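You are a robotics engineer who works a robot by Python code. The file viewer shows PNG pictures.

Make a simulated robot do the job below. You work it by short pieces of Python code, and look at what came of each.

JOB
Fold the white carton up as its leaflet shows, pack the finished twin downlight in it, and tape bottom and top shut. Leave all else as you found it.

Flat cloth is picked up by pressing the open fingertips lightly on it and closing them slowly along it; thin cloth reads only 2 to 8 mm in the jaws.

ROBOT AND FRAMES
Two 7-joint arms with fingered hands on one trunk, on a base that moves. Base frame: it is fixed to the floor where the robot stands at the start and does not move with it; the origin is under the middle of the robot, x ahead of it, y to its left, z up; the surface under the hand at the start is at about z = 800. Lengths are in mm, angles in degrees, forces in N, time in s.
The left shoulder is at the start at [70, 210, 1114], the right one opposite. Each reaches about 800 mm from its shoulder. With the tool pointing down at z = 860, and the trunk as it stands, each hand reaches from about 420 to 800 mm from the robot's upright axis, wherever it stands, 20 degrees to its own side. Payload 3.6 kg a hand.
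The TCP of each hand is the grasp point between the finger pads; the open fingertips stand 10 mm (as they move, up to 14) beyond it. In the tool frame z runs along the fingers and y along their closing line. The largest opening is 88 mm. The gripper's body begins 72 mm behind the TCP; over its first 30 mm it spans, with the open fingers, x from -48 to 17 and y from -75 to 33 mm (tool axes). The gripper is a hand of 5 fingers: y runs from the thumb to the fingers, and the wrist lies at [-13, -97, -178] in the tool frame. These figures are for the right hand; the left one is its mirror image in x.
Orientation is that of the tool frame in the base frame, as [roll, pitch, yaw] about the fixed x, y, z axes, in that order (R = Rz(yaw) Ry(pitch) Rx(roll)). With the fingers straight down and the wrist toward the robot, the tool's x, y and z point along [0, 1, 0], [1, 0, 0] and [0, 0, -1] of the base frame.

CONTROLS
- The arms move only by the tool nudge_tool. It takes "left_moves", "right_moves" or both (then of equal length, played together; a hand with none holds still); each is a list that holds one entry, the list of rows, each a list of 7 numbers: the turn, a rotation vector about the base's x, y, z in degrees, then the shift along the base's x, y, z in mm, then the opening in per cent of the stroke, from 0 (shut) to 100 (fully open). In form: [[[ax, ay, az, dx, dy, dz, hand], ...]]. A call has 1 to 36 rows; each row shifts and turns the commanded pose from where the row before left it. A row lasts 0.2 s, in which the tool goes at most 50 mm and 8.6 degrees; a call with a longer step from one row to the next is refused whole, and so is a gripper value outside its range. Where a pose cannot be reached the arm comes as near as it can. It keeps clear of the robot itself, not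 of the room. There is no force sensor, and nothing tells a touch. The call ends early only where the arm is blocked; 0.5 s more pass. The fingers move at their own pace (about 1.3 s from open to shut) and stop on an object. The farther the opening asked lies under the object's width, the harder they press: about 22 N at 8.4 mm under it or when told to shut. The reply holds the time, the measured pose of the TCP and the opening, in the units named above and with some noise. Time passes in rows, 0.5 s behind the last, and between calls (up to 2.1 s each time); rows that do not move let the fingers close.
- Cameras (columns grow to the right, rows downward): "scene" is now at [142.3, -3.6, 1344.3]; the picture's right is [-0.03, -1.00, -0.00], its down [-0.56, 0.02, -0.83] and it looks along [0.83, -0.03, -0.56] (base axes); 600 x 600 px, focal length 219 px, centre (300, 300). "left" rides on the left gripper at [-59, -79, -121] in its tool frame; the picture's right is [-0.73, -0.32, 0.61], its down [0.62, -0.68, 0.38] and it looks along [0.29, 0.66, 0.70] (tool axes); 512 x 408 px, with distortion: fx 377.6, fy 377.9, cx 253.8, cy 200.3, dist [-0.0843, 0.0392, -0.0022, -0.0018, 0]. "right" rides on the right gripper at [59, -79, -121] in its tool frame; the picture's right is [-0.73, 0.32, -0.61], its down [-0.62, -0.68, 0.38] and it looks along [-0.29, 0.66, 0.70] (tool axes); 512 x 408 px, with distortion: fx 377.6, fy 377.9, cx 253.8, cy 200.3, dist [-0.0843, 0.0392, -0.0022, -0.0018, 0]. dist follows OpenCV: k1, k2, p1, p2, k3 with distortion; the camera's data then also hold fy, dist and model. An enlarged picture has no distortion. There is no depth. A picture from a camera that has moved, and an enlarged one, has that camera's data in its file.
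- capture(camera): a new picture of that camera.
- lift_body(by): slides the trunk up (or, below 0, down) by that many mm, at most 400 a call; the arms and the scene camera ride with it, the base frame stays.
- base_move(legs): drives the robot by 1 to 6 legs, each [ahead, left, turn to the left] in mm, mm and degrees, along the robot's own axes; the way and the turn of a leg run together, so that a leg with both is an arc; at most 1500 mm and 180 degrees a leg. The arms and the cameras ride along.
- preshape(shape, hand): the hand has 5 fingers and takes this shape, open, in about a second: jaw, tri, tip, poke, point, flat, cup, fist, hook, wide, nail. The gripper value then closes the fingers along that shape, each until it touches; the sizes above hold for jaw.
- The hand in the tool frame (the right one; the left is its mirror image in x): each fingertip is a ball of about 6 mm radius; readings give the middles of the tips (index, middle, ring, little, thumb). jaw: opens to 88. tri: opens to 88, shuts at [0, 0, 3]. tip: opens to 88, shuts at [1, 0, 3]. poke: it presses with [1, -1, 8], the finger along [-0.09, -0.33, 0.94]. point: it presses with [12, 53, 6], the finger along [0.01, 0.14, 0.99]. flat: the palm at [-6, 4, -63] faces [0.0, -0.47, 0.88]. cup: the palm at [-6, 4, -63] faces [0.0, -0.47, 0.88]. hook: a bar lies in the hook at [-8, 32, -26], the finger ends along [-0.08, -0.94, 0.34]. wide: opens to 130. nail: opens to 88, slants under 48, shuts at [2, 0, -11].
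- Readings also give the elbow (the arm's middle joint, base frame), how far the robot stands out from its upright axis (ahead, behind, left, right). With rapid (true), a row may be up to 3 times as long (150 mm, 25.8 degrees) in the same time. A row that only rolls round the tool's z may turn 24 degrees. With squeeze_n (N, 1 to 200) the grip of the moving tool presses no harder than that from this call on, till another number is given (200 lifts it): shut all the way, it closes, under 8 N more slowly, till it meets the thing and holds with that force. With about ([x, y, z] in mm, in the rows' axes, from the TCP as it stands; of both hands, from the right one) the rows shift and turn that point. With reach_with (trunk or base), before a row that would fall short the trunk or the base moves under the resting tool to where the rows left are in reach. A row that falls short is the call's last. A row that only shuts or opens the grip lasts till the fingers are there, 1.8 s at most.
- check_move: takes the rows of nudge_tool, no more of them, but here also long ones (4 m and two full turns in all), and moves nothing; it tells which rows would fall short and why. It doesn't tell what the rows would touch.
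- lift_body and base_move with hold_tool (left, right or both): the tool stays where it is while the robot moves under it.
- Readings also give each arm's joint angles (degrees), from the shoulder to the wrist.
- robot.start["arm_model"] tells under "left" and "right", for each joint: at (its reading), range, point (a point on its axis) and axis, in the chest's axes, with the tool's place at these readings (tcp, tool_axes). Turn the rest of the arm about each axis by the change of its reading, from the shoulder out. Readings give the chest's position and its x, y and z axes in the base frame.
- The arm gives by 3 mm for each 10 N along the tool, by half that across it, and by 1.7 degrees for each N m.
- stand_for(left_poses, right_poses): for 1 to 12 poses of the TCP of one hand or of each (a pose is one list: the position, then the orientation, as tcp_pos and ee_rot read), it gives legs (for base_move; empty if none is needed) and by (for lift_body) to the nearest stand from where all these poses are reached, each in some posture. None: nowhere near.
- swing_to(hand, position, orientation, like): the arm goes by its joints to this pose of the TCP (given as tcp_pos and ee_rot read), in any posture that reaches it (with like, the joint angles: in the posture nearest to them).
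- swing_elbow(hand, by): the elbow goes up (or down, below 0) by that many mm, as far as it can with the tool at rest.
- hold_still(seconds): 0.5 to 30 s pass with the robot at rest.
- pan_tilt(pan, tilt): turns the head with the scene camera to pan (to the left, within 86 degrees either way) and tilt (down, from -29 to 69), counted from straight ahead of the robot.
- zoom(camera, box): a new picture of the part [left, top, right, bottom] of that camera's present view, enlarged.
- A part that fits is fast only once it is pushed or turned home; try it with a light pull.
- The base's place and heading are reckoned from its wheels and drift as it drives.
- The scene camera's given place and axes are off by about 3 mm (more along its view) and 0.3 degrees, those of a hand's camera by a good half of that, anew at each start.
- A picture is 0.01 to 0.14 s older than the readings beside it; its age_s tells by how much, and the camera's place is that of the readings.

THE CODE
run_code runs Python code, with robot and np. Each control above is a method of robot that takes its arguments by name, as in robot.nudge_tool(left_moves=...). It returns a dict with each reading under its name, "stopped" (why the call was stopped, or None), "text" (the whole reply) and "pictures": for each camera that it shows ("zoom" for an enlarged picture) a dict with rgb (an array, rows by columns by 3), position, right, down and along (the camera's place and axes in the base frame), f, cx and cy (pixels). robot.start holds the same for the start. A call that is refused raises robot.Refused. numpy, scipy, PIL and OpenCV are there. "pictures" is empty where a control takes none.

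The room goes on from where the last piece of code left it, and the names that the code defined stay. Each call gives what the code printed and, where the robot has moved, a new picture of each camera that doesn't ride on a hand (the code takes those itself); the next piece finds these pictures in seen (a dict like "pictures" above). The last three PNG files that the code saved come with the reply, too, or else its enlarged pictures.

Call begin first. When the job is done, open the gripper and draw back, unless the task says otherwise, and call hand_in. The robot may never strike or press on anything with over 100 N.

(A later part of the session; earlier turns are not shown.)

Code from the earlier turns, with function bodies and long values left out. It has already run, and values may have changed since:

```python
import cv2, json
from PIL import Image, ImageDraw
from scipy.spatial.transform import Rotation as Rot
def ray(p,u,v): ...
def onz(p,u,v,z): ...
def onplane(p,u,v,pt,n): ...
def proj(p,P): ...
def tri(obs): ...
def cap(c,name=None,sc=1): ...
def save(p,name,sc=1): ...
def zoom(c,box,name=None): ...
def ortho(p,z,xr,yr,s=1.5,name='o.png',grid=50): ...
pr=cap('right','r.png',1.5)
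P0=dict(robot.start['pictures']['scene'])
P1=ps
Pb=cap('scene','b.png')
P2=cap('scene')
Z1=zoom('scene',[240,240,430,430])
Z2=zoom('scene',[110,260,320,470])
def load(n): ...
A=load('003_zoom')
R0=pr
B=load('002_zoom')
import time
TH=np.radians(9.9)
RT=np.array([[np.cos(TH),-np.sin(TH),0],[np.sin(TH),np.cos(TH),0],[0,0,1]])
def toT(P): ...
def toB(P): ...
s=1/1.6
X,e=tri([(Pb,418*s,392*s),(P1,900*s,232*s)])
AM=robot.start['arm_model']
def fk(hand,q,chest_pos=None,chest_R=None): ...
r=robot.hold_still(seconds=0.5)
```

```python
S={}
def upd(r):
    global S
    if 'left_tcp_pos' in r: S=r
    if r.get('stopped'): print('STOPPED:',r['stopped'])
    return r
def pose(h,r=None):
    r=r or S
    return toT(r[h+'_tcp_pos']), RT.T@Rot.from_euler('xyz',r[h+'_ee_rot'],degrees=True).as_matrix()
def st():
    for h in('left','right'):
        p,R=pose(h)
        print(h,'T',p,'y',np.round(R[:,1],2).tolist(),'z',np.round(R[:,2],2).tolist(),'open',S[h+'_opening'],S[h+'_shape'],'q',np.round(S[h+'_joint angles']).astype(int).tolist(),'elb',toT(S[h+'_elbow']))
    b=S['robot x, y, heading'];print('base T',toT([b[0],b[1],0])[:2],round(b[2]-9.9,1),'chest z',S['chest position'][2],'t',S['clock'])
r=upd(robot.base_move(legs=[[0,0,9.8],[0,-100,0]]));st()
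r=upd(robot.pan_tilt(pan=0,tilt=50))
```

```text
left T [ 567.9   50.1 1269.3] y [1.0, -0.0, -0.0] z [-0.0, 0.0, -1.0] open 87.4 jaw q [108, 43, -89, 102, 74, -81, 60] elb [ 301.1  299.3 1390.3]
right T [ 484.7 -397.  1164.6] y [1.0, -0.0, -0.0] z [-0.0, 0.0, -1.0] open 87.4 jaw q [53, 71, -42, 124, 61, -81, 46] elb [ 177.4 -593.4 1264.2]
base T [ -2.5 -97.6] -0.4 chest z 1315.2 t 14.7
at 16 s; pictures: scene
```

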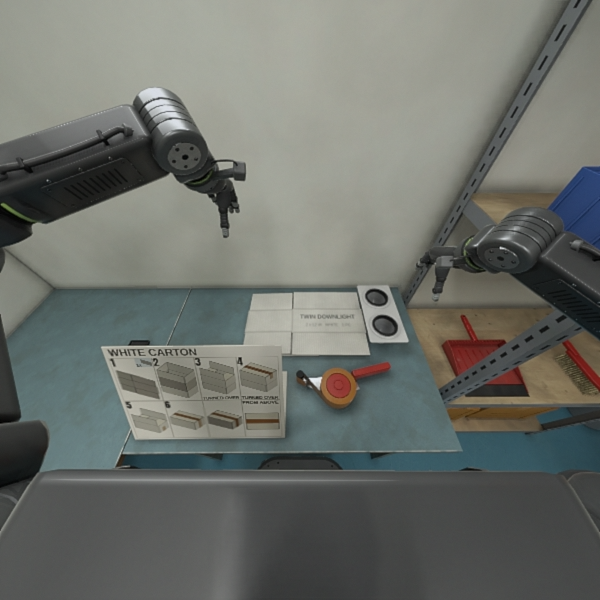

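```python
def camT(p):
    p=dict(p)
    for k in('position','right','down','along'): p[k]=toT(p[k])
    return p
def cap(c,name=None,sc=1):
    p=camT(robot.capture(camera=c)['pictures'][c])
    if name: save(p,name,sc)
    return p
def zoom(c,box,name=None,sc=1):
    p=camT(robot.zoom(camera=c,box=[int(round(b)) for b in box])['pictures']['zoom'])
    if name: save(p,name,sc)
    return p
def zoomat(c,P,half,name=None,sc=1,base=None):
    base=base or cap(c)
    u,v=proj(base,P)[0];H,W=base['rgb'].shape[:2];hy=half*H/W
    u=min(max(u,half),W-half);v=min(max(v,hy),H-hy)
    return zoom(c,[u-half,v-hy,u+half,v+hy],name,sc)
G1=zoomat('scene',[380,-240,840],52,'a.png',1.6)
ortho(G1,865,(270,470),(-420,-60),s=3,name='b.png',grid=20)
C1=zoomat('scene',[600,-120,810],70)
ortho(C1,810,(440,800),(-380,130),s=2.2,name='c.png',grid=20)
```

```text
at 16 s; pictures: a.png, b.png, c.png
```

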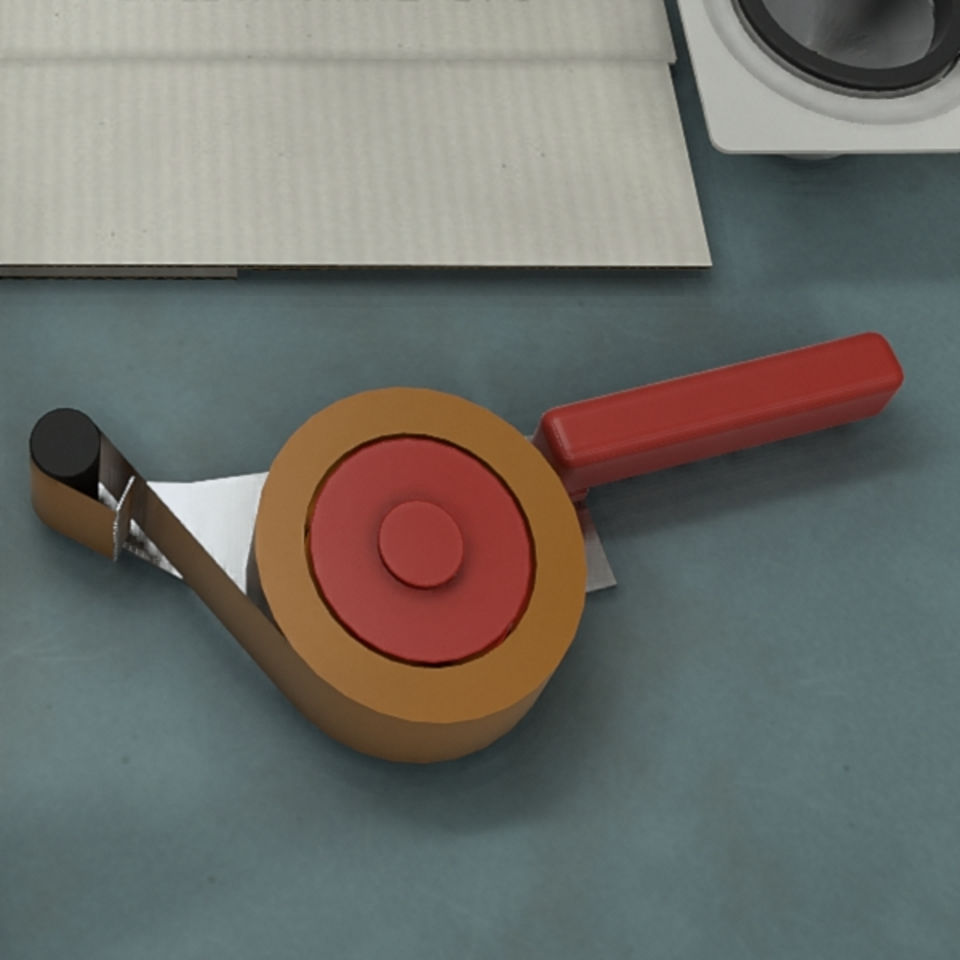

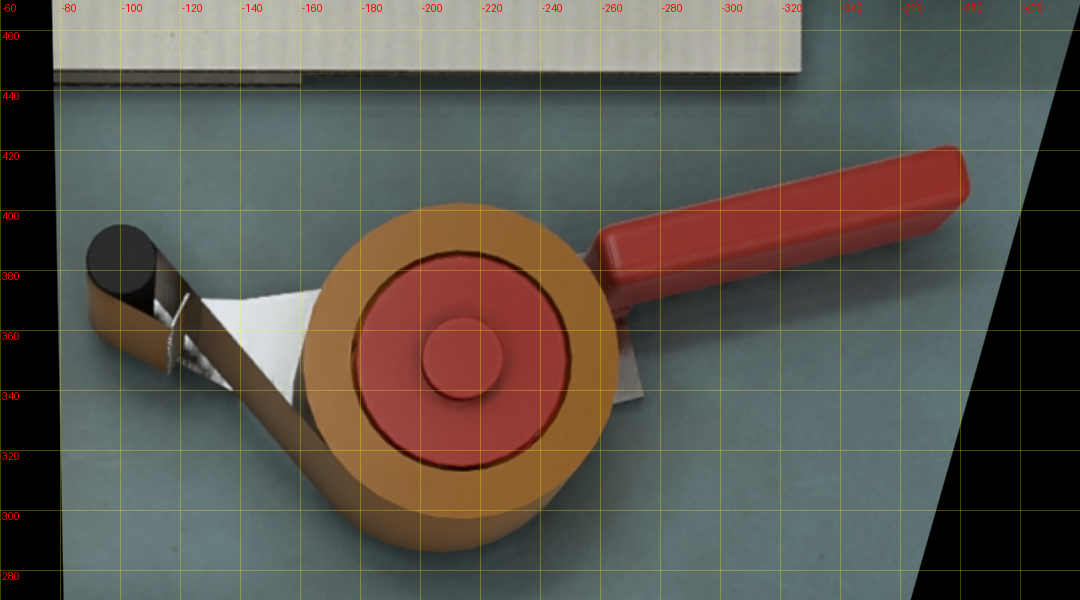

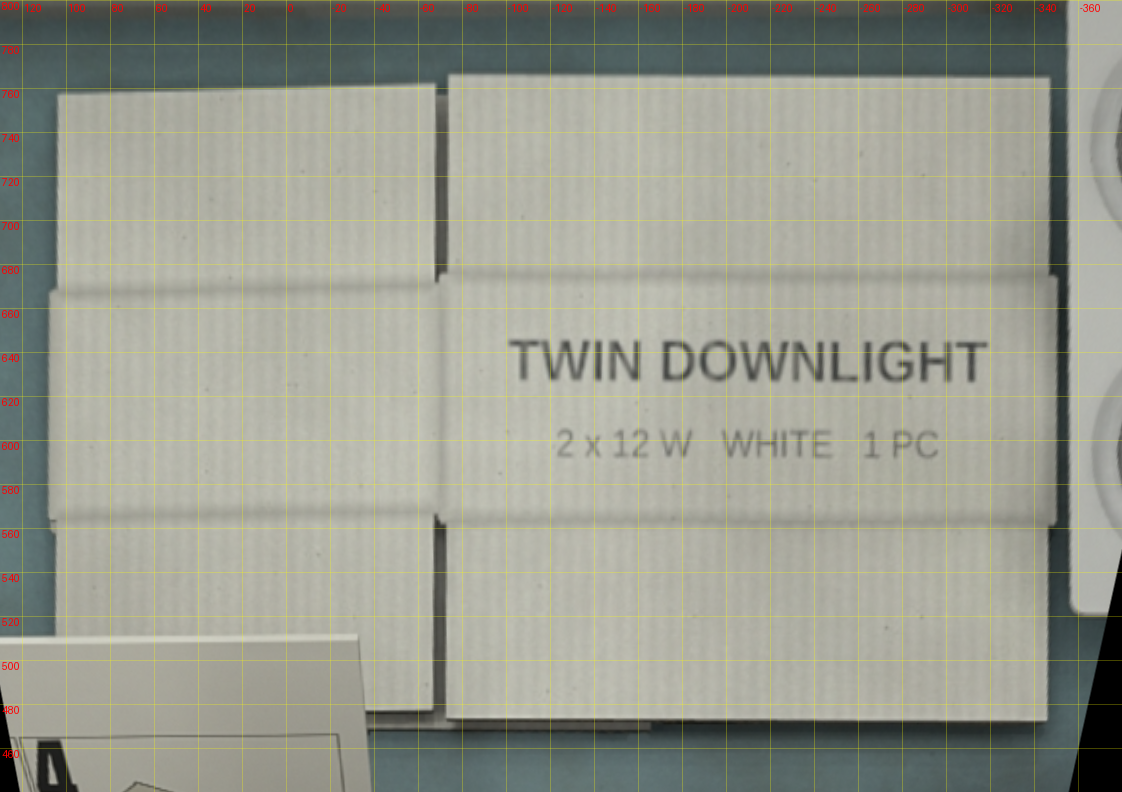

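```python
lib=r'''
from scipy.spatial.transform import Slerp
from scipy.optimize import least_squares
def unit(v):
    v=np.array(v,float);return v/np.linalg.norm(v)
def Rzy(z,y):
    z=unit(z);y=np.array(y,float);y=unit(y-(y@z)*z);return np.stack([np.cross(y,z),y,z],1)
def Ryz(y,z):
    y=unit(y);z=np.array(z,float);z=unit(z-(y@z)*y);return np.stack([np.cross(y,z),y,z],1)
def Rax(a,deg): return Rot.from_rotvec(unit(a)*np.radians(deg)).as_matrix()
U,V,Z=np.eye(3)
def chest(r=None):
    r=r or S
    return toT(r['chest position']),RT.T@np.array(r['chest axes']).T
_M={h:(np.array(AM[h]['point'],float),np.array([unit(a) for a in AM[h]['axis']]),np.array(AM[h]['at'],float),np.array(AM[h]['tcp'],float),Rot.from_matrix(np.array(AM[h]['tool_axes']).T).as_matrix(),np.array(AM[h]['range'],float)) for h in AM}
def _rod(a,t):
    K=np.array([[0,-a[2],a[1]],[a[2],0,-a[0]],[-a[1],a[0],0]]);return np.eye(3)+np.sin(t)*K+(1-np.cos(t))*(K@K)
def FK(h,q,ch):
    P,A,at,tcp,TR,_=_M[h];R=ch[1].copy();t=np.array(ch[0],float);pts=np.empty((7,3));axs=np.empty((7,3))
    for i in range(7):
        pts[i]=R@P[i]+t;axs[i]=R@A[i];Ri=_rod(A[i],np.radians(q[i]-at[i]));t=t+R@(P[i]-Ri@P[i]);R=R@Ri
    return R@tcp+t,R@TR,pts,axs
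def IK(h,p,R,q0,ch,it=60,center=0.0):
    q=np.array(q0,float);rg=_M[h][5];lo=rg[:,0]+1;hi=rg[:,1]-1;q=np.clip(q,lo,hi)
    for k in range(it):
        t,Rt,pts,axs=FK(h,q,ch)
        e=np.r_[p-t,200*Rot.from_matrix(R@Rt.T).as_rotvec()]
        if np.linalg.norm(e)<0.5 and k>0: break
        J=np.vstack([np.cross(axs,t-pts).T,200*axs.T])
        n=np.linalg.norm(e);e=e*min(1,80/max(n,1e-9))
        free=np.ones(7,bool)
        for _ in range(3):
            Jf=J*free;dq=np.degrees(Jf.T@np.linalg.solve(Jf@Jf.T+100*np.eye(6),e))
            bad=((q+dq>hi)&(q>=hi-1e-6))|((q+dq<lo)&(q<=lo+1e-6))
            if not (bad&free).any(): break
            free&=~bad
        q=np.clip(q+dq,lo,hi)
    t,Rt,pts,axs=FK(h,q,ch)
    return q,np.linalg.norm(p-t),np.degrees(np.linalg.norm(Rot.from_matrix(R@Rt.T).as_rotvec()))
def IKall(h,p,R,ch,n=36):
    # analytic sweep over the elbow's circle; gives [(q, margin, elbow)]
    out=[];rg=_M[h][5]
    p0,R0,pts0,ax0=FK(h,np.zeros(7),ch)
    wt=R0.T@(pts0[5]-p0);W=p+R@wt;Sh=pts0[1];d=np.linalg.norm(W-Sh)
    q4s=np.linspace(15,144,60)
    if h not in _D4: _D4[h]=np.array([np.linalg.norm(FK(h,[0,0,0,a,0,0,0],(np.zeros(3),np.eye(3)))[2][5]-_M[h][0][1]) for a in q4s])
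    D=_D4[h]
    if d>D[0] or d<D[-1]: return out
    q4=np.interp(d,D[::-1],q4s[::-1])
    _,R4,pts4,ax4=FK(h,[0,0,0,q4,0,0,0],ch)
    a=unit(pts4[5]-Sh);b=unit(W-Sh);c=np.cross(a,b);Rb=_rod(unit(c),np.arctan2(np.linalg.norm(c),a@b))
    def dav(Rm,e1,e2,e3):
        # Rm=R(e1,a)R(e2,b)R(e3,c), two solutions
        res=[];v=Rm@e3
        A_=e1@(e3-(e2@e3)*e2);B_=e1@np.cross(e2,e3);C_=e1@v-(e1@e2)*(e2@e3)
        r_=np.hypot(A_,B_)
        if abs(C_)>r_: return res
        for s in(1,-1):
            bb=np.arctan2(B_,A_)+s*np.arccos(C_/r_);w=_rod(e2,bb)@e3
            wp=w-(w@e1)*e1;vp=v-(v@e1)*e1;aa=np.arctan2(e1@np.cross(wp,vp),wp@vp)
            R3=(_rod(e1,aa)@_rod(e2,bb)).T@Rm;x=e2-(e2@e3)*e3;y=R3@x;cc=np.arctan2(e3@np.cross(x,y),x@y)
            res.append((np.degrees([aa,bb,cc])+180)%360-180)
        return res
    for ph in np.linspace(0,2*np.pi,n,endpoint=False):
        Rs=_rod(b,ph)@Rb
        for s in dav(Rs,ax4[0],ax4[1],ax4[2]):
            if np.any(s<rg[:3,0]) or np.any(s>rg[:3,1]): continue
            for w in dav(Rs.T@R@R4.T,ax4[4],ax4[5],ax4[6]):
                q=np.r_[s,q4,w];m=np.min(np.minimum(q-rg[:,0],rg[:,1]-q))
                if m>0: out.append((q,m,Sh+Rs@(pts4[3]-Sh)))
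    return out
_D4={}
HS=np.array([[5,49,2,7],[-9,50,3,7],[-23,50,0,7],[-36,48,-16,7],[0,-50,1,7],[0,50,-30,11],[-28,48,-35,11],[0,35,-60,14],[-30,35,-60,14],[0,15,-85,18],[-30,15,-85,18],[0,-47,-30,11],[-3,-45,-65,17],[-15,-20,-92,33],[-15,-48,-110,35],[-13,-64,-134,42],[-13,-97,-178,55],[62,-84,-128,26]],float)
HN=['i','m','r','l','th','f1','f2','f3','f4','k1','k2','th2','th3','palm','palm2','flange','wrist','cam']
def hand_sph(h,p,R,op=100):
    s=HS.copy();k=1-op/100
    s[:4,1]-=43*k;s[4,1]+=43*k;s[5:7,1]-=25*k;s[7:9,1]-=8*k;s[11,1]+=26*k;s[12,1]+=10*k
    if h=='left': s[:,0]*=-1
    return p+s[:,:3]@R.T,s[:,3],list(HN)
def arm_sph(h,q,ch,op=100):
    t,R,pts,axs=FK(h,q,ch);C,r,n=hand_sph(h,t,R,op)
    ex=[pts[1]+(pts[3]-pts[1])*f for f in(0.3,0.55,0.8,1)]+[pts[3]+(pts[5]-pts[3])*f for f in(0.2,0.4,0.6,0.8)]
    return np.vstack([C,ex]),np.r_[r,[65,62,62,65,58,55,52,52]],n+['ua1','ua2','ua3','elbow','fa1','fa2','fa3','fa4']
def boxd(C,c,R,hs):
    d=np.abs((C-c)@R)-hs;return np.linalg.norm(np.maximum(d,0),axis=1)+np.minimum(d.max(1),0)
def aabb(lo,hi):
    lo=np.array(lo,float);hi=np.array(hi,float);return (lo+hi)/2,np.eye(3),(hi-lo)/2
_lt=np.array([375,157,1066.]);_lb=np.array([222,157,800.])
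OBS={'table':aabb([196,-538,760],[797,1000,800]),'wall':aabb([797,-2000,0],[900,2000,2500]),'shelf':aabb([350,-1500,0],[797,-600,2200]),
 'leaflet':((_lt+_lb)/2,Rzy(_lt-_lb,V),np.array([4,215,np.linalg.norm(_lt-_lb)/2])),'leafback':aabb([222,-58,800],[385,372,830])}
def clear(C,r,n,obs=None,skip=()):
    out={}
    for k,o in (obs or OBS).items():
        if k in skip: continue
        d=boxd(C,*o)-r;i=int(np.argmin(d));out[k]=(round(float(d[i])),n[i])
    return out
cmd={};OP={'left':100,'right':100}
def sync(h=None):
    for k in([h] if h else('left','right')): cmd[k]=pose(k)
def interp(a,b,n):
    rv=Rot.from_matrix(b[1]@a[1].T).as_rotvec()
    return [(a[0]+(b[0]-a[0])*f,Rot.from_rotvec(rv*f).as_matrix()@a[1]) for f in np.arange(1,n+1)/n]
def nsteps(a,b,v,w):
    return max(1,int(np.ceil(max(np.linalg.norm(b[0]-a[0])/v,np.degrees(np.linalg.norm(Rot.from_matrix(b[1]@a[1].T).as_rotvec()))/w)-1e-6)))
def seq(h,wps,v=25,w=6,start=None):
    cur=start or cmd[h];out=[]
    for p,R in wps:
        b=(np.array(cur[0] if p is None else p,float),cur[1] if R is None else R)
        out+=interp(cur,b,nsteps(cur,b,v,w));cur=b
    return out
def rows(h,ps,op=None,start=None):
    cur=start or cmd[h];out=[]
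    ops=np.broadcast_to(OP[h] if op is None else op,(len(ps),))
    for (p,R),o in zip(ps,ops):
        out.append([float(x) for x in np.r_[toB(np.degrees(Rot.from_matrix(R@cur[1].T).as_rotvec())),toB(p-cur[0]),o]]);cur=(p,R)
    return out
def sim(h,ps,q=None,ch=None,op=None,obs=None,show=True,extra=None):
    q=np.array(S[h+'_joint angles'] if q is None else q,float);ch=ch or chest();best={};bad=[];qs=[]
    for i,(p,R) in enumerate(ps):
        q,e,a=IK(h,p,R,q,ch);qs.append(q)
        if e>3 or a>1: bad.append((i,round(e),round(a)))
        C,r,n=arm_sph(h,q,ch,OP[h] if op is None else op)
        if extra is not None:
            C=np.vstack([C,p+extra[:,:3]@R.T]);r=np.r_[r,extra[:,3]];n=n+['held']*len(extra)
        for k,v in clear(C,r,n,obs).items():
            if k not in best or v[0]<best[k][0]: best[k]=(v[0],v[1],i)
    if show: print(h,len(ps),'rows; unreachable',bad[:3],len(bad),'| clear',{k:v for k,v in best.items() if v[0]<70},'| q',np.round(q).astype(int).tolist())
    return qs,bad,best
def play(L=None,Rr=None,opl=None,opr=None,**kw):
    n=max(len(L or []),len(Rr or []));job={}
    for h,ps,op in(('left',L,opl),('right',Rr,opr)):
        if ps:
            ops=list(np.broadcast_to(OP[h] if op is None else op,(len(ps),)))
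            job[h]=(list(ps)+[ps[-1]]*(n-len(ps)),ops+[ops[-1]]*(n-len(ps)))
    for i in range(0,n,36):
        a={h+'_moves':[rows(h,ps[i:i+36],ops[i:i+36])] for h,(ps,ops) in job.items()}
        r=upd(robot.nudge_tool(**a,**kw))
        for h,(ps,ops) in job.items(): cmd[h]=ps[i:i+36][-1];OP[h]=float(ops[i:i+36][-1])
        if r.get('stopped'):
            for h in job: sync(h)
            return False
    for h in job:
        p,R=pose(h);e=p-cmd[h][0];a=np.degrees(Rot.from_matrix(R@cmd[h][1].T).as_rotvec())
        if np.linalg.norm(e)>2.5 or np.linalg.norm(a)>1: print(' off',h,e,a)
    return True
def go(h,wps,v=25,w=6,op=None,margin=8,skip=(),force=False,**kw):
    ps=seq(h,wps,v,w)
    qs,bad,best=sim(h,ps,op=op,show=False)
    low={k:b for k,b in best.items() if b[0]<margin and k not in skip}
    if low and not force: raise RuntimeError(f'too close {low}')
    if bad and not force:
        t=chk(h,ps);print('model: unreachable',bad[:2],len(bad),t)
        if 'short' in t: raise RuntimeError('unreachable')
    return play(ps,None,op,None,**kw) if h=='left' else play(None,ps,None,op,**kw)
def chk(h,ps):
    if len(ps)>36: ps=[ps[i] for i in np.unique(np.round(np.linspace(0,len(ps)-1,36)).astype(int))]
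    return robot.check_move(**{h+'_moves':[rows(h,ps)]})['text']
def grip(h,op,**kw):
    return play([cmd[h]],None,op,None,**kw) if h=='left' else play(None,[cmd[h]],None,op,**kw)
def rel(h,d,**kw): return go(h,[(cmd[h][0]+np.array(d,float),None)],**kw)
def tips(h):
    p,R=pose(h);return p+np.array(S[h+'_fingertips'])@R.T
def lift(by,**kw):
    upd(robot.lift_body(by=by,**kw));sync()
def pitch(a,yaw=0,roll=0):
    # tool down, tilted forward by a, then turned about z
    return Rax(Z,yaw)@Rax(V,-a)@Rax(U,roll)@Rzy([0,0,-1],[1,0,0])
def eul(R): return [float(x) for x in Rot.from_matrix(RT@R).as_euler('xyz',degrees=True)]
def draw(p,name,lines=(),pts=(),sc=1.5):
    im=Image.fromarray(p['rgb']);im=im.resize((int(im.width*sc),int(im.height*sc)),Image.BICUBIC);d=ImageDraw.Draw(im,'RGBA')
    for l in lines:
        uv=proj(p,l)*sc
        if np.all(uv>-5000): d.line([tuple(x) for x in uv],fill=(255,0,255,200))
    for x in pts:
        u,v=proj(p,x)[0]*sc;d.ellipse([u-3,v-3,u+3,v+3],outline=(0,255,0,255))
    im.save(name)
'''
open('lib.py','w').write(lib);exec(lib)
sync()
ch=chest()
for h in('left','right'):
    p,R=pose(h);t0=time.time();sol=IKall(h,p,R,ch,72);print(len(sol),time.time()-t0,[np.round(s[0]) for s in sol[:3]],[np.round(FK(h,s[0],ch)[0]-p,1) for s in sol[:2]])
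ps=seq('right',[([470,-250,1000],pitch(30))]);sim('right',ps);print(chk('right',ps))
```

```text
32 0.07552909851074219 [array([ 110.,   43.,  -92.,  101., -105.,   79., -120.]), array([110.,  43., -92., 101.,  75., -79.,  60.]), array([ -65.,  137.,   81.,  101., -102.,   75., -119.])] [array([ 0.3, -0.2,  0.2]), array([ 0.2, -0.1,  0.2])]
40 0.06366229057312012 [array([140., -23., 142., 124., 108.,  45.,  77.]), array([ 140.,  -23.,  142.,  124.,  -72.,  -45., -103.]), array([143., -19., 146., 124., 108.,  40.,  75.])] [array([-0.,  0.,  0.]), array([0.1, 0.1, 0.1])]
right 9 rows; unreachable [] 0 | clear {} | q [23, 49, -63, 128, -23, -70, 79]
every row is in reach
right fingertips at the last pose, as now bent (base frame): [[546.0, -153.0, 1024.0], [550.0, -166.0, 1024.0], [551.0, -180.0, 1026.0], [544.0, -195.0, 1039.0], [462.0, -172.0, 975.0]]
at 16 s; pictures: scene
```

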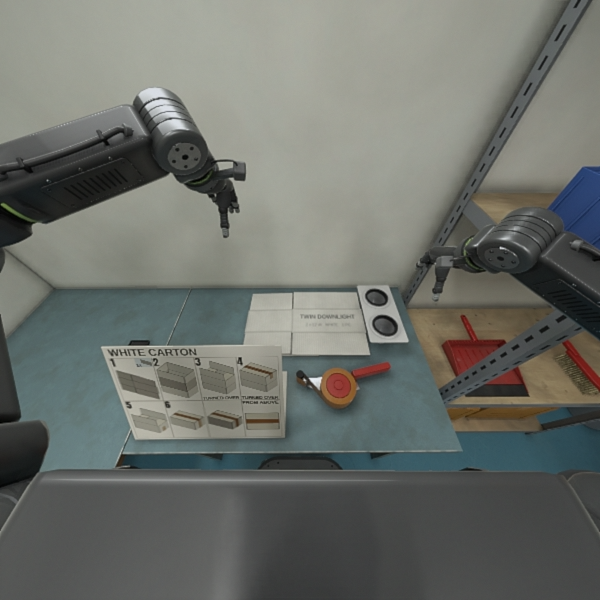

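```python
tgt=([370,-250,960],pitch(10,65))
ps=seq('right',[tgt]);sim('right',ps);print(chk('right',ps)[:200])
go('right',[tgt]);st()
H1=cap('right','a.png',1.5)
H1z=zoomat('right',[375,-115,840],70,'b.png',1.6,base=H1)
```

```text
right 11 rows; unreachable [] 0 | clear {} | q [30, 68, -64, 124, 70, -31, -19]
every row is in reach
right fingertips at the last pose, as now bent (base frame): [[413.0, -134.0, 968.0], [427.0, -137.0, 967.0], [441.0, -141.0, 970.0], [452.0, -149.0, 986.0], [393.0, -230.0, 952.
left T [ 567.5   52.2 1268.1] y [1.0, -0.0, -0.0] z [-0.0, 0.0, -1.0] open 87.4 jaw q [108, 44, -89, 102, 73, -81, 60] elb [ 301.1  300.  1390.9]
right T [ 370.3 -251.5  960.7] y [0.41, 0.89, 0.18] z [0.08, 0.16, -0.98] open 88.0 jaw q [31, 69, -65, 125, 69, -30, -18] elb [ 146.9 -582.6 1206.5]
base T [ -2.5 -97.4] -0.3 chest z 1317.9 t 18.6
at 19 s; pictures: scene, a.png, b.png
```

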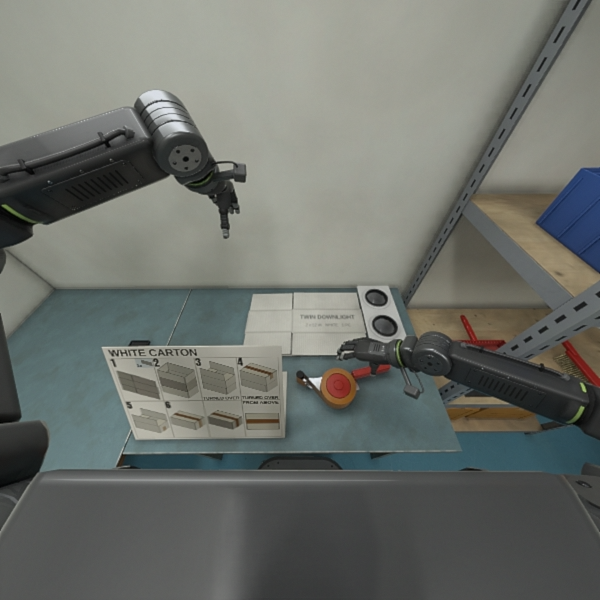

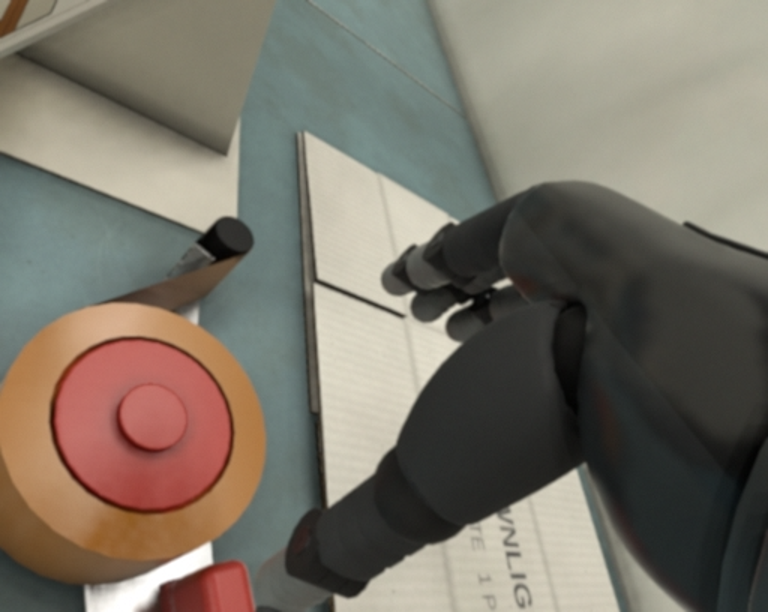

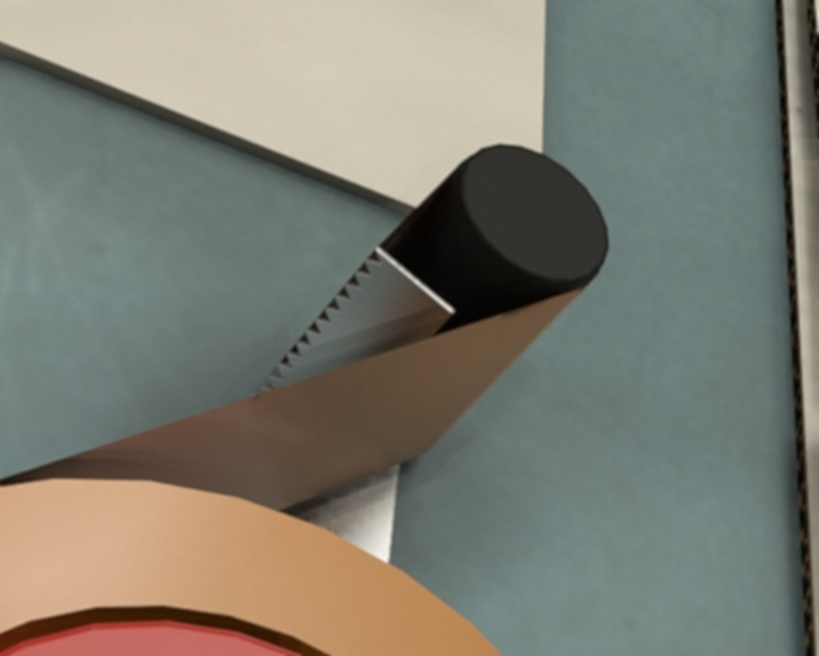

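```python
s=1/1.6
for nm,a,b in[('roller top',(535,213),(64,443)),('blade tip top',(378,249),(118,513)),('blade base top',(454,311),(133,478))]:
    print(nm,*tri([(H1z,a[0]*s,a[1]*s),(G1,b[0]*s,b[1]*s)]))
print('hub',*tri([(H1,155/1.5,417/1.5),(G1,421*s,545*s)]))
tgt=([400,-330,930],pitch(10,20))
ps=seq('right',[tgt]);sim('right',ps)
go('right',[tgt]);st()
H2=cap('right','a.png',1.5)
H2z=zoomat('right',[520,-390,830],110,'b.png',1.6,base=H2)
Zh=zoomat('scene',toT(S['right_tcp_pos'])+[-40,0,70],60,'c.png',1.5)
```

```text
roller top [385.8 -99.8 854.9] [1.5, 1.5]
blade tip top [ 363.  -117.5  854.8] [1.0, 1.0]
blade base top [ 374.6 -122.7  854.4] [1.1, 1.1]
hub [ 352.4 -215.3  856.9] [0.6, 0.6]
right 8 rows; unreachable [] 0 | clear {} | q [0, 66, -39, 126, 11, -39, 50]
 off right [-2.8  3.   0.8] [-0.1  0.1 -0. ]
left T [ 567.7   52.2 1268. ] y [1.0, -0.0, -0.0] z [-0.0, 0.0, -1.0] open 87.4 jaw q [108, 43, -89, 102, 74, -81, 60] elb [ 303.2  295.8 1389.3]
right T [ 397.2 -327.   930.8] y [0.93, 0.34, 0.17] z [0.16, 0.06, -0.99] open 88.0 jaw q [0, 67, -40, 127, 10, -40, 52] elb [  90.9 -586.9 1176.5]
base T [ -2.5 -97.4] -0.3 chest z 1313.9 t 21.5
at 22 s; pictures: scene, a.png, b.png, c.png
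```

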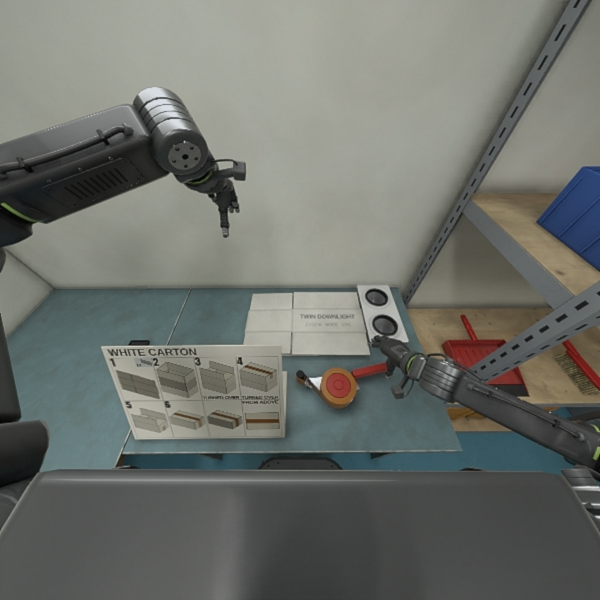

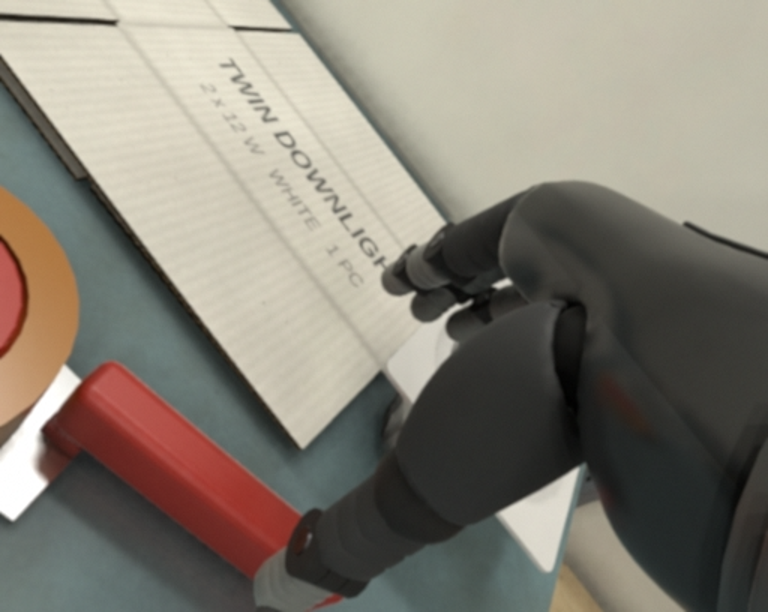

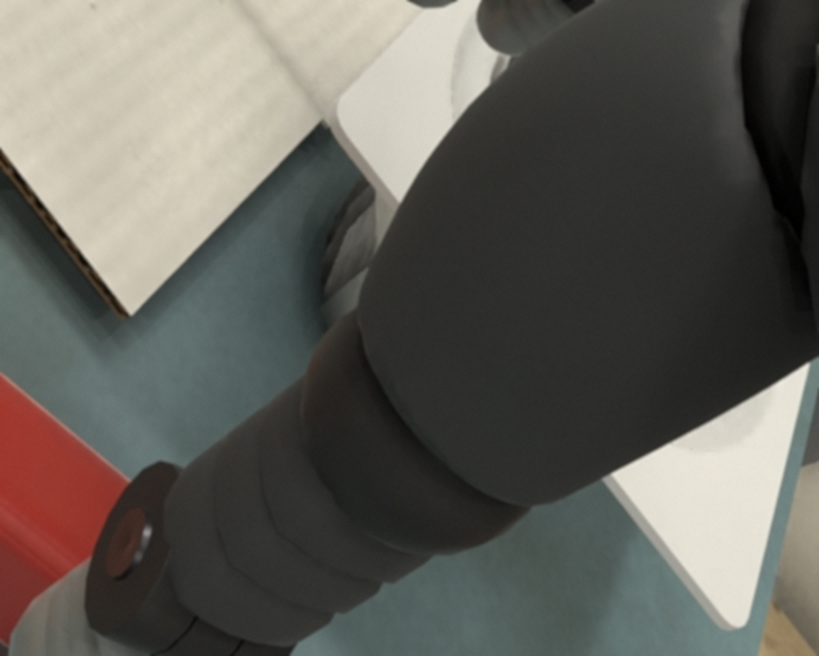

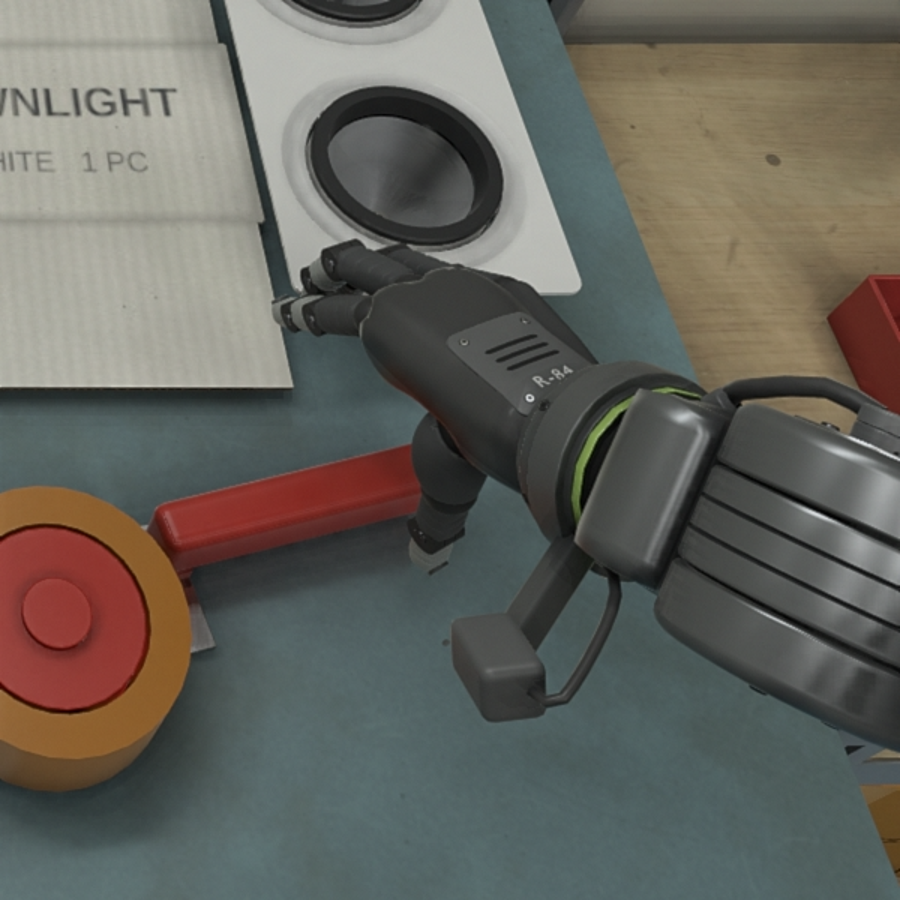

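```python
H2e=zoomat('right',[470,-130,808],70,'a.png',1.6,base=H2)
C2=zoomat('scene',[470,-130,808],26,'b.png',1.5)
C3=zoomat('scene',[470,-320,808],26,'c.png',1.5)
```

```text
at 22 s; pictures: a.png, b.png, c.png
```

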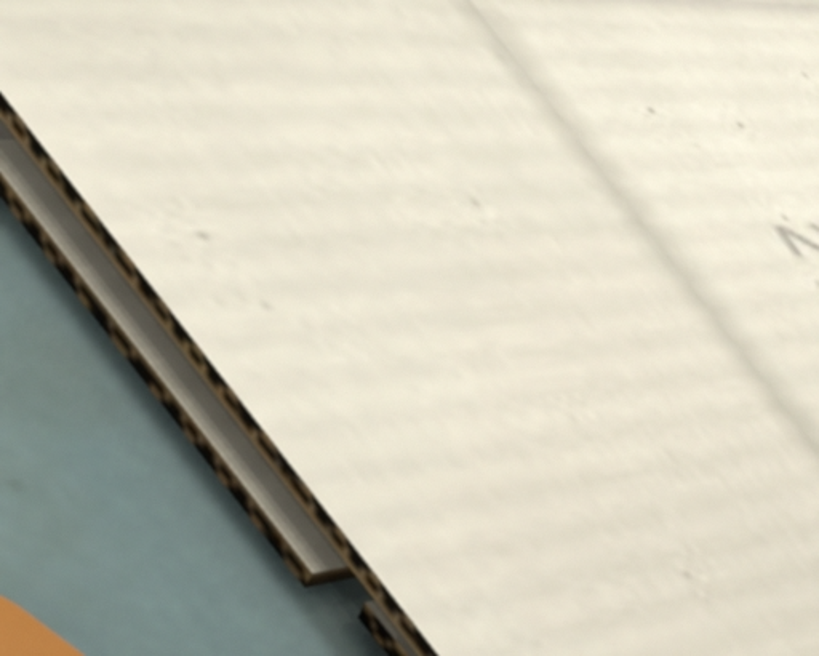

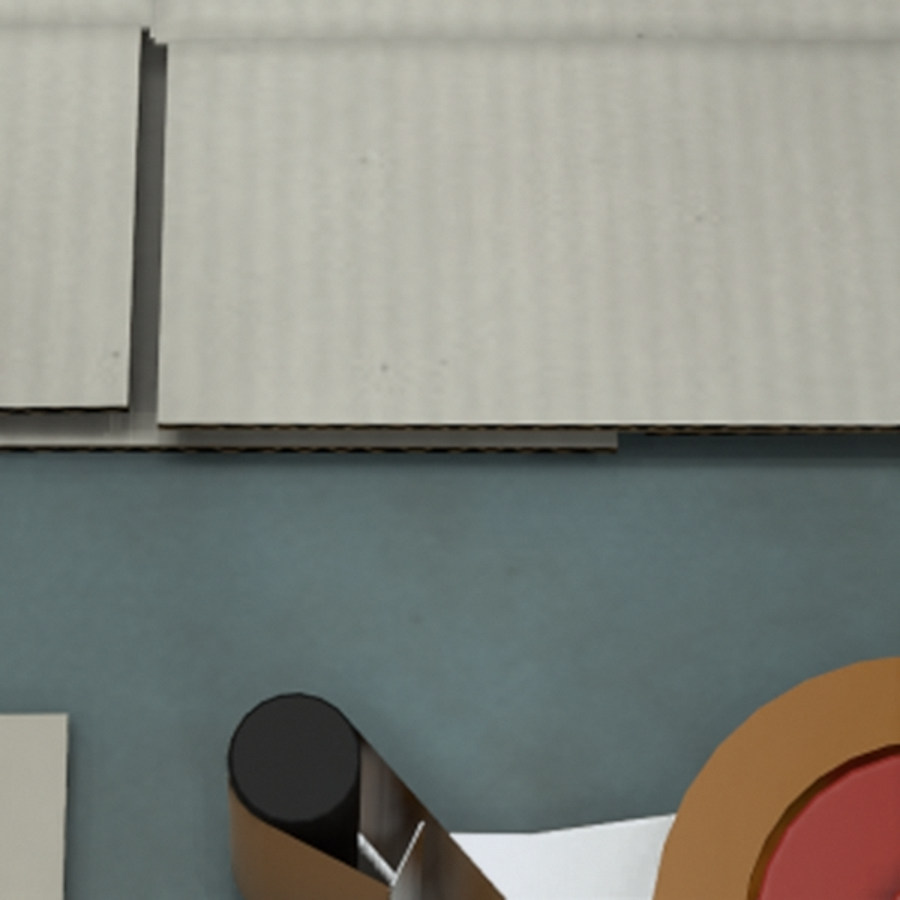

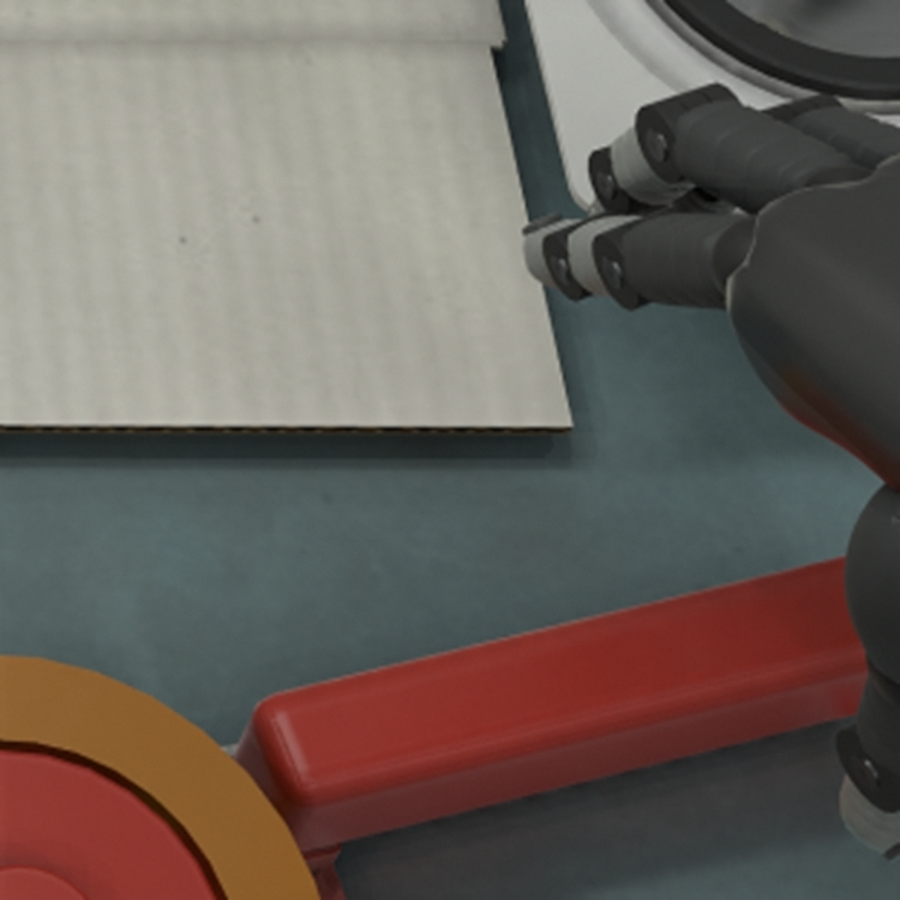

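```python
print('bottom long flap corner',*tri([(H2e,307/1.6,573/1.6),(C2,617/1.5,447/1.5),(H1,312/1.5,413/1.5)]))
print('top long flap right corner',*tri([(H2z,130/1.6,316/1.6),(C3,572/1.5,427/1.5)]))
print('top long flap left corner',*tri([(H1,315/1.5,282/1.5),(C2,159/1.5,423/1.5)]))
print('crease left',*tri([(H2,118/1.5,22/1.5),(C2,166/1.5,44/1.5),(H1,404/1.5,318/1.5)]))
print('dl near left',*tri([(H2z,338/1.6,106/1.6),(G1,718/1.6,150/1.6)]))
print('dl near right',*tri([(H2z,738/1.6,627/1.6),(Zh,579/1.5,291/1.5)]))
print('plate corner',*tri([(H2,15/1.5,520/1.5),(G1,616/1.6,585/1.6)]))
print('handle front top',*tri([(H2,108/1.5,366/1.5),(G1,553/1.6,414/1.6)]))
for z in(812,816): print(z,[onz(C1,*proj(C1,[u,v,810])[0],z) for u,v in[(473,-73),(472,-346),(766,-73),(765,-346),(758,104),(562,-350),(675,-350),(565,108),(668,108)]])
```

```text
bottom long flap corner [ 472.1 -165.8  800.9] [0.6, 0.8, 1.3]
top long flap right corner [ 473.3 -346.5  810.3] [1.2, 1.2]
top long flap left corner [469.7 -72.7 815.5] [1.5, 1.5]
crease left [558.3 -72.1 814.9] [1.5, 1.4, 2.9]
dl near left [ 484.6 -334.7  878.9] [1.4, 1.4]
dl near right [ 483.7 -456.8  880.5] [1.0, 1.0]
plate corner [ 360.9 -293.2  793. ] [0.3, 0.3]
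handle front top [ 402.4 -268.7  839.2] [1.0, 1.0]
812 [array([472. , -73.1, 812. ]), array([ 471. , -345.3,  812. ]), array([764.2, -73.1, 812. ]), array([ 763.2, -345.3,  812. ]), array([756.2, 103.4, 812. ]), array([ 560.8, -349.3,  812. ]), array([ 673.4, -349.3,  812. ]), array([563.7, 107.4, 812. ]), array([666.4, 107.4, 812. ])]
816 [array([470.1, -73.2, 816. ]), array([ 469.1, -343.9,  816. ]), array([760.6, -73.2, 816. ]), array([ 759.6, -343.9,  816. ]), array([752.6, 102.3, 816. ]), array([ 558.3, -347.9,  816. ]), array([ 670.4, -347.9,  816. ]), array([561.3, 106.2, 816. ]), array([663.4, 106.2, 816. ])]
at 22 s; pictures: none, as the robot has not moved
```

```python
OBS['brace']=((_lt+_lb)/2+np.array([40,15,-40]),np.eye(3),np.array([55,200,100]))
del OBS['brace']
OBS['brace']=aabb([290,-35,800],[385,350,960])
OBS['roll']=aabb([300,-268,800],[405,-162,857]);OBS['roller']=aabb([330,-165,800],[398,-88,856]);OBS['handle']=(np.array([405,-330,829.]),Rax(Z,13.8),np.array([11,63,16.]))
OBS['dl']=aabb([484,-458,800],[740,-334,885])
Rg=pitch(33)
go('right',[([430,-300,960],None),([470,-175,900],Rg)],op=35);grip('right',35);st()
print(S['right_fingertips'])
th=np.array(S['right_fingertips'][4])
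def thumb_at(P,R): return (np.array(P,float)-R@th,R)
ps=seq('right',[thumb_at([455,-175,830],Rg),thumb_at([455,-175,806],Rg)]);sim('right',ps)
```

```text
off right [-2.4  2.6  1.9] [-0.   0.1  0. ]
 off right [-1.2  1.2  1.9] [-0.  -0.   0.1]
left T [ 567.4   53.6 1268.2] y [1.0, -0.0, -0.0] z [-0.0, 0.0, -1.0] open 87.4 jaw q [108, 43, -89, 102, 74, -81, 60] elb [ 303.2  295.8 1389.3]
right T [ 468.8 -173.8  901.9] y [0.84, 0.0, 0.54] z [0.54, 0.0, -0.84] open 31.3 jaw q [-2, 19, -43, 107, -49, -50, 69] elb [  81.3 -392.3 1017.9]
base T [ -2.5 -97.4] -0.3 chest z 1313.7 t 25.0
[[4.4, 21.2, 3.4], [-9.3, 21.3, 2.7], [-23.1, 22.7, 0.5], [-36.9, 24.3, -10.3], [0.5, -22.2, 1.8]]
right 4 rows; unreachable [] 0 | clear {'table': (0, 'th', 3), 'leaflet': (32, 'cam', 0), 'leafback': (50, 'cam', 3), 'brace': (52, 'cam', 0), 'roll': (-17, 'th3', 3), 'roller': (-2, 'th3', 3), 'handle': (53, 'palm', 3)} | q [-1, 15, -43, 87, -65, -40, 87]
at 25 s; pictures: scene
```

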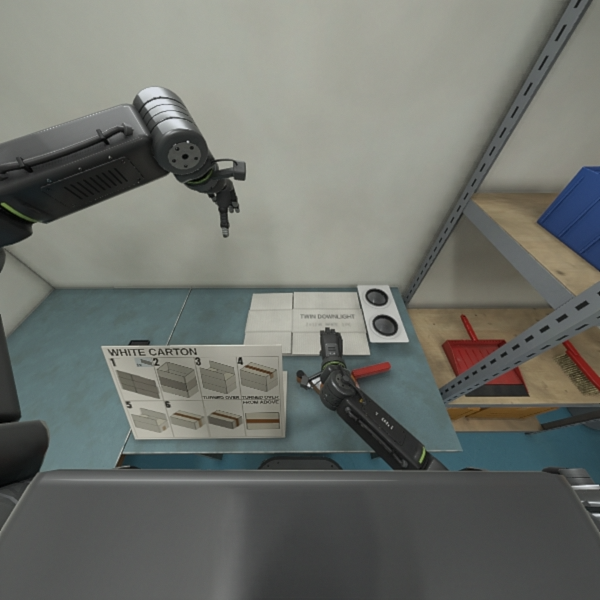

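```python
xx=unit([-0.6,0,0.8]);zz=unit(0.45*np.array([0.8,0,0.6])+0.9*V);Rv=Rzy(zz,np.cross(zz,xx))
wp=[([470,-200,1000],None),([470,-130,1230],Rv)]
sim('right',seq('right',wp));go('right',wp);st()
def handview(h,s=2.4):
    p,R=pose(h);z=zoomat('scene',p+R@[0,-30,-70],95)
    ys=np.arange(110,-150,-1/s);zs=np.arange(-200,30,1/s)
    YY,ZZ=np.meshgrid(ys,zs,indexing='ij')
    uv=proj(z,p+np.stack([0*YY.ravel(),YY.ravel(),ZZ.ravel()],-1)@R.T).reshape(*YY.shape,2).astype(np.float32)
    im=Image.fromarray(cv2.convertScaleAbs(cv2.remap(z['rgb'],uv[...,0]-.5,uv[...,1]-.5,cv2.INTER_LINEAR),alpha=1.5));d=ImageDraw.Draw(im,'RGBA')
    for y in range(-140,111,20): d.line([0,(110-y)*s,im.width,(110-y)*s],fill=(255,255,0,50));d.text((0,(110-y)*s),str(y),fill='red')
    for q in range(-200,31,20): d.line([(q+200)*s,0,(q+200)*s,im.height],fill=(255,255,0,50));d.text(((q+200)*s,0),str(q),fill='red')
    for t in S[h+'_fingertips']: d.ellipse([(t[2]+200-6)*s,(110-t[1]-6)*s,(t[2]+206)*s,(110-t[1]+6)*s],outline=(0,255,0,200))
    return im
def tile(ims,name,cols=3):
    w=max(i.width for i in ims);h=max(i.height for i in ims);n=len(ims);T=Image.new('RGB',(w*min(cols,n),h*((n+cols-1)//cols)))
    for k,i in enumerate(ims): T.paste(i,((k%cols)*w,(k//cols)*h))
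    T.save(name)
ims=[]
for o in(100,35,0):
    grip('right',o);ims.append(handview('right'))
tile(ims,'a.png')
```

```text
right 21 rows; unreachable [] 0 | clear {'leaflet': (34, 'cam', 0), 'brace': (60, 'cam', 0), 'roll': (62, 'th', 0), 'roller': (69, 'th', 0)} | q [1, 14, -22, 122, -4, 6, 92]
 off right [-2.   0.9  2.2] [-0.   0.3  0.1]
left T [ 567.3   53.4 1268.2] y [1.0, -0.0, -0.0] z [-0.0, 0.0, -1.0] open 87.4 jaw q [108, 43, -89, 102, 74, -81, 60] elb [ 300.   298.3 1393. ]
right T [ 468.  -129.1 1232.2] y [0.72, -0.45, 0.53] z [0.36, 0.89, 0.27] open 31.3 jaw q [1, 14, -22, 123, -3, 6, 91] elb [ 100.7 -376.3 1015.3]
base T [ -2.5 -97.4] -0.3 chest z 1314.9 t 29.8
 off right [-2.   1.   2.3] [-0.   0.3  0.1]
 off right [-2.   1.   2.3] [-0.   0.3  0.1]
 off right [-2.   1.   2.3] [-0.   0.3  0.1]
at 39 s; pictures: scene, a.png
```

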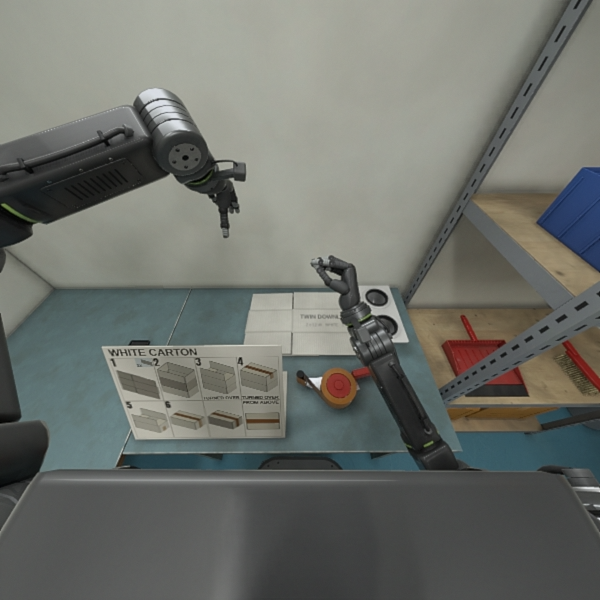

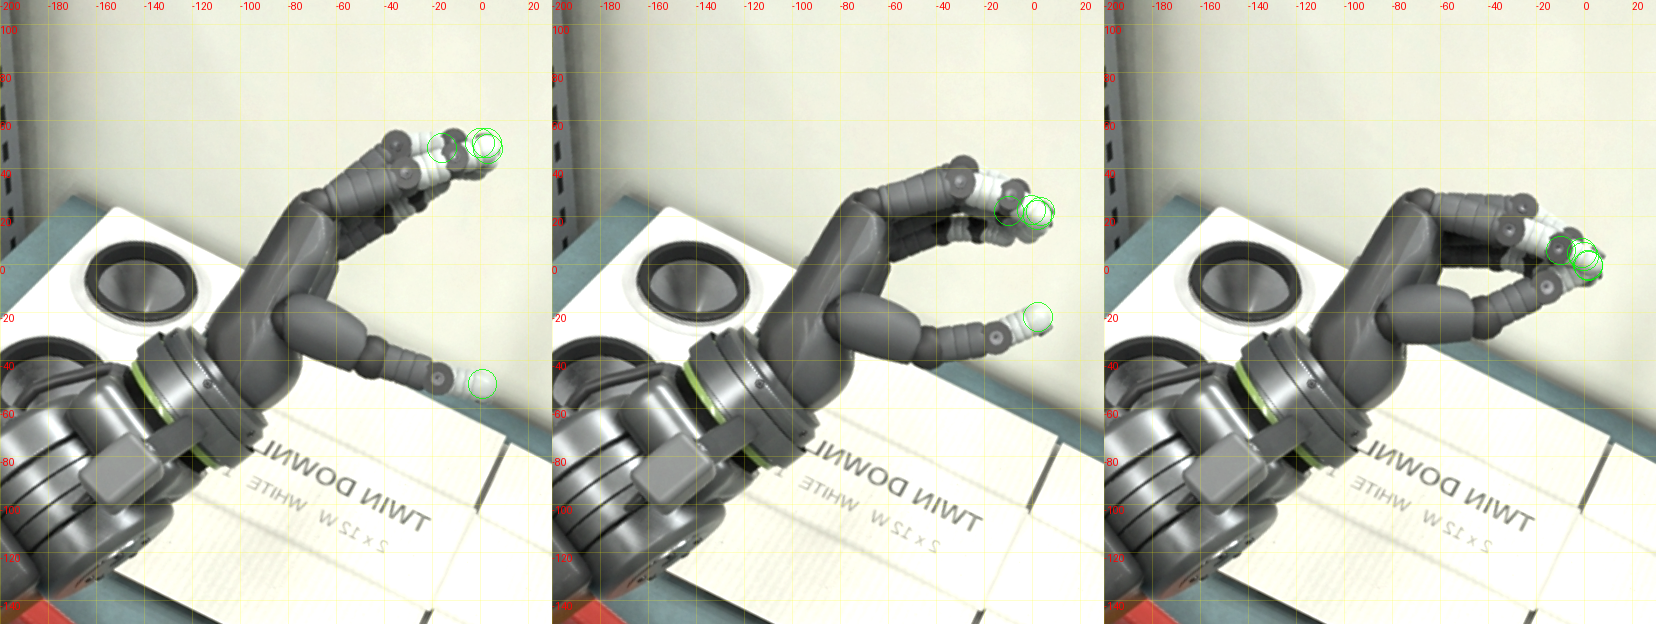

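```python
def shape(h,s):
    upd(robot.preshape(shape=s,hand=h));OP[h]=100
sync()
ims=[]
for s_,ops in[('wide',[100]),('hook',[100,0]),('flat',[100]),('poke',[100]),('nail',[40]),('point',[100]),('fist',[100])]:
    shape('right',s_)
    for o in ops:
        if o!=100: grip('right',o)
        im=handview('right',1.7);ImageDraw.Draw(im).text((150,400),f'{s_} {o}',fill='blue');ims.append(im);print(s_,o,S['right_opening'],S['right_fingertips'])
tile(ims,'a.png',4)
shape('right','jaw')
```

```text
wide 100 126.2 [[5.2, 67.8, -10.3], [-10.2, 68.4, -7.5], [-24.1, 65.9, -11.4], [-39.4, 60.8, -26.2], [-1.1, -67.9, -10.8]]
hook 100 40.1 [[7.0, 29.2, -12.9], [-8.8, 34.1, -6.3], [-24.4, 31.2, -12.0], [-39.6, 20.9, -23.3], [41.8, 40.7, -35.5]]
hook 0 0.9 [[6.1, 2.7, -47.4], [-8.5, 2.0, -45.7], [-22.7, 0.1, -47.0], [-37.2, -0.7, -52.1], [33.0, 44.1, -36.4]]
flat 100 80.2 [[10.0, 78.9, -18.9], [-8.9, 85.9, -13.7], [-27.3, 74.8, -13.6], [-44.4, 58.0, -23.6], [34.0, 46.6, -37.6]]
poke 100 0.0 [[-0.3, 11.9, 4.5], [-7.7, -2.8, -35.0], [-20.5, -5.2, -42.3], [-32.7, -6.7, -47.8], [28.5, 34.1, -26.3]]
nail 40 35.9 [[1.4, 22.5, -10.1], [-8.6, -3.4, -39.9], [-20.6, -5.9, -46.5], [-31.2, -6.8, -52.3], [1.3, -23.8, -11.5]]
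point 100 0.1 [[10.0, 55.0, -1.0], [-7.7, -6.1, -42.8], [-20.8, -9.4, -48.3], [-31.2, -8.7, -52.0], [16.1, 28.6, -23.1]]
fist 100 0.1 [[5.3, -4.8, -45.2], [-8.4, -8.2, -43.7], [-21.1, -8.2, -48.5], [-31.2, -8.7, -52.0], [16.4, 16.7, -16.3]]
at 53 s; pictures: scene, a.png
```

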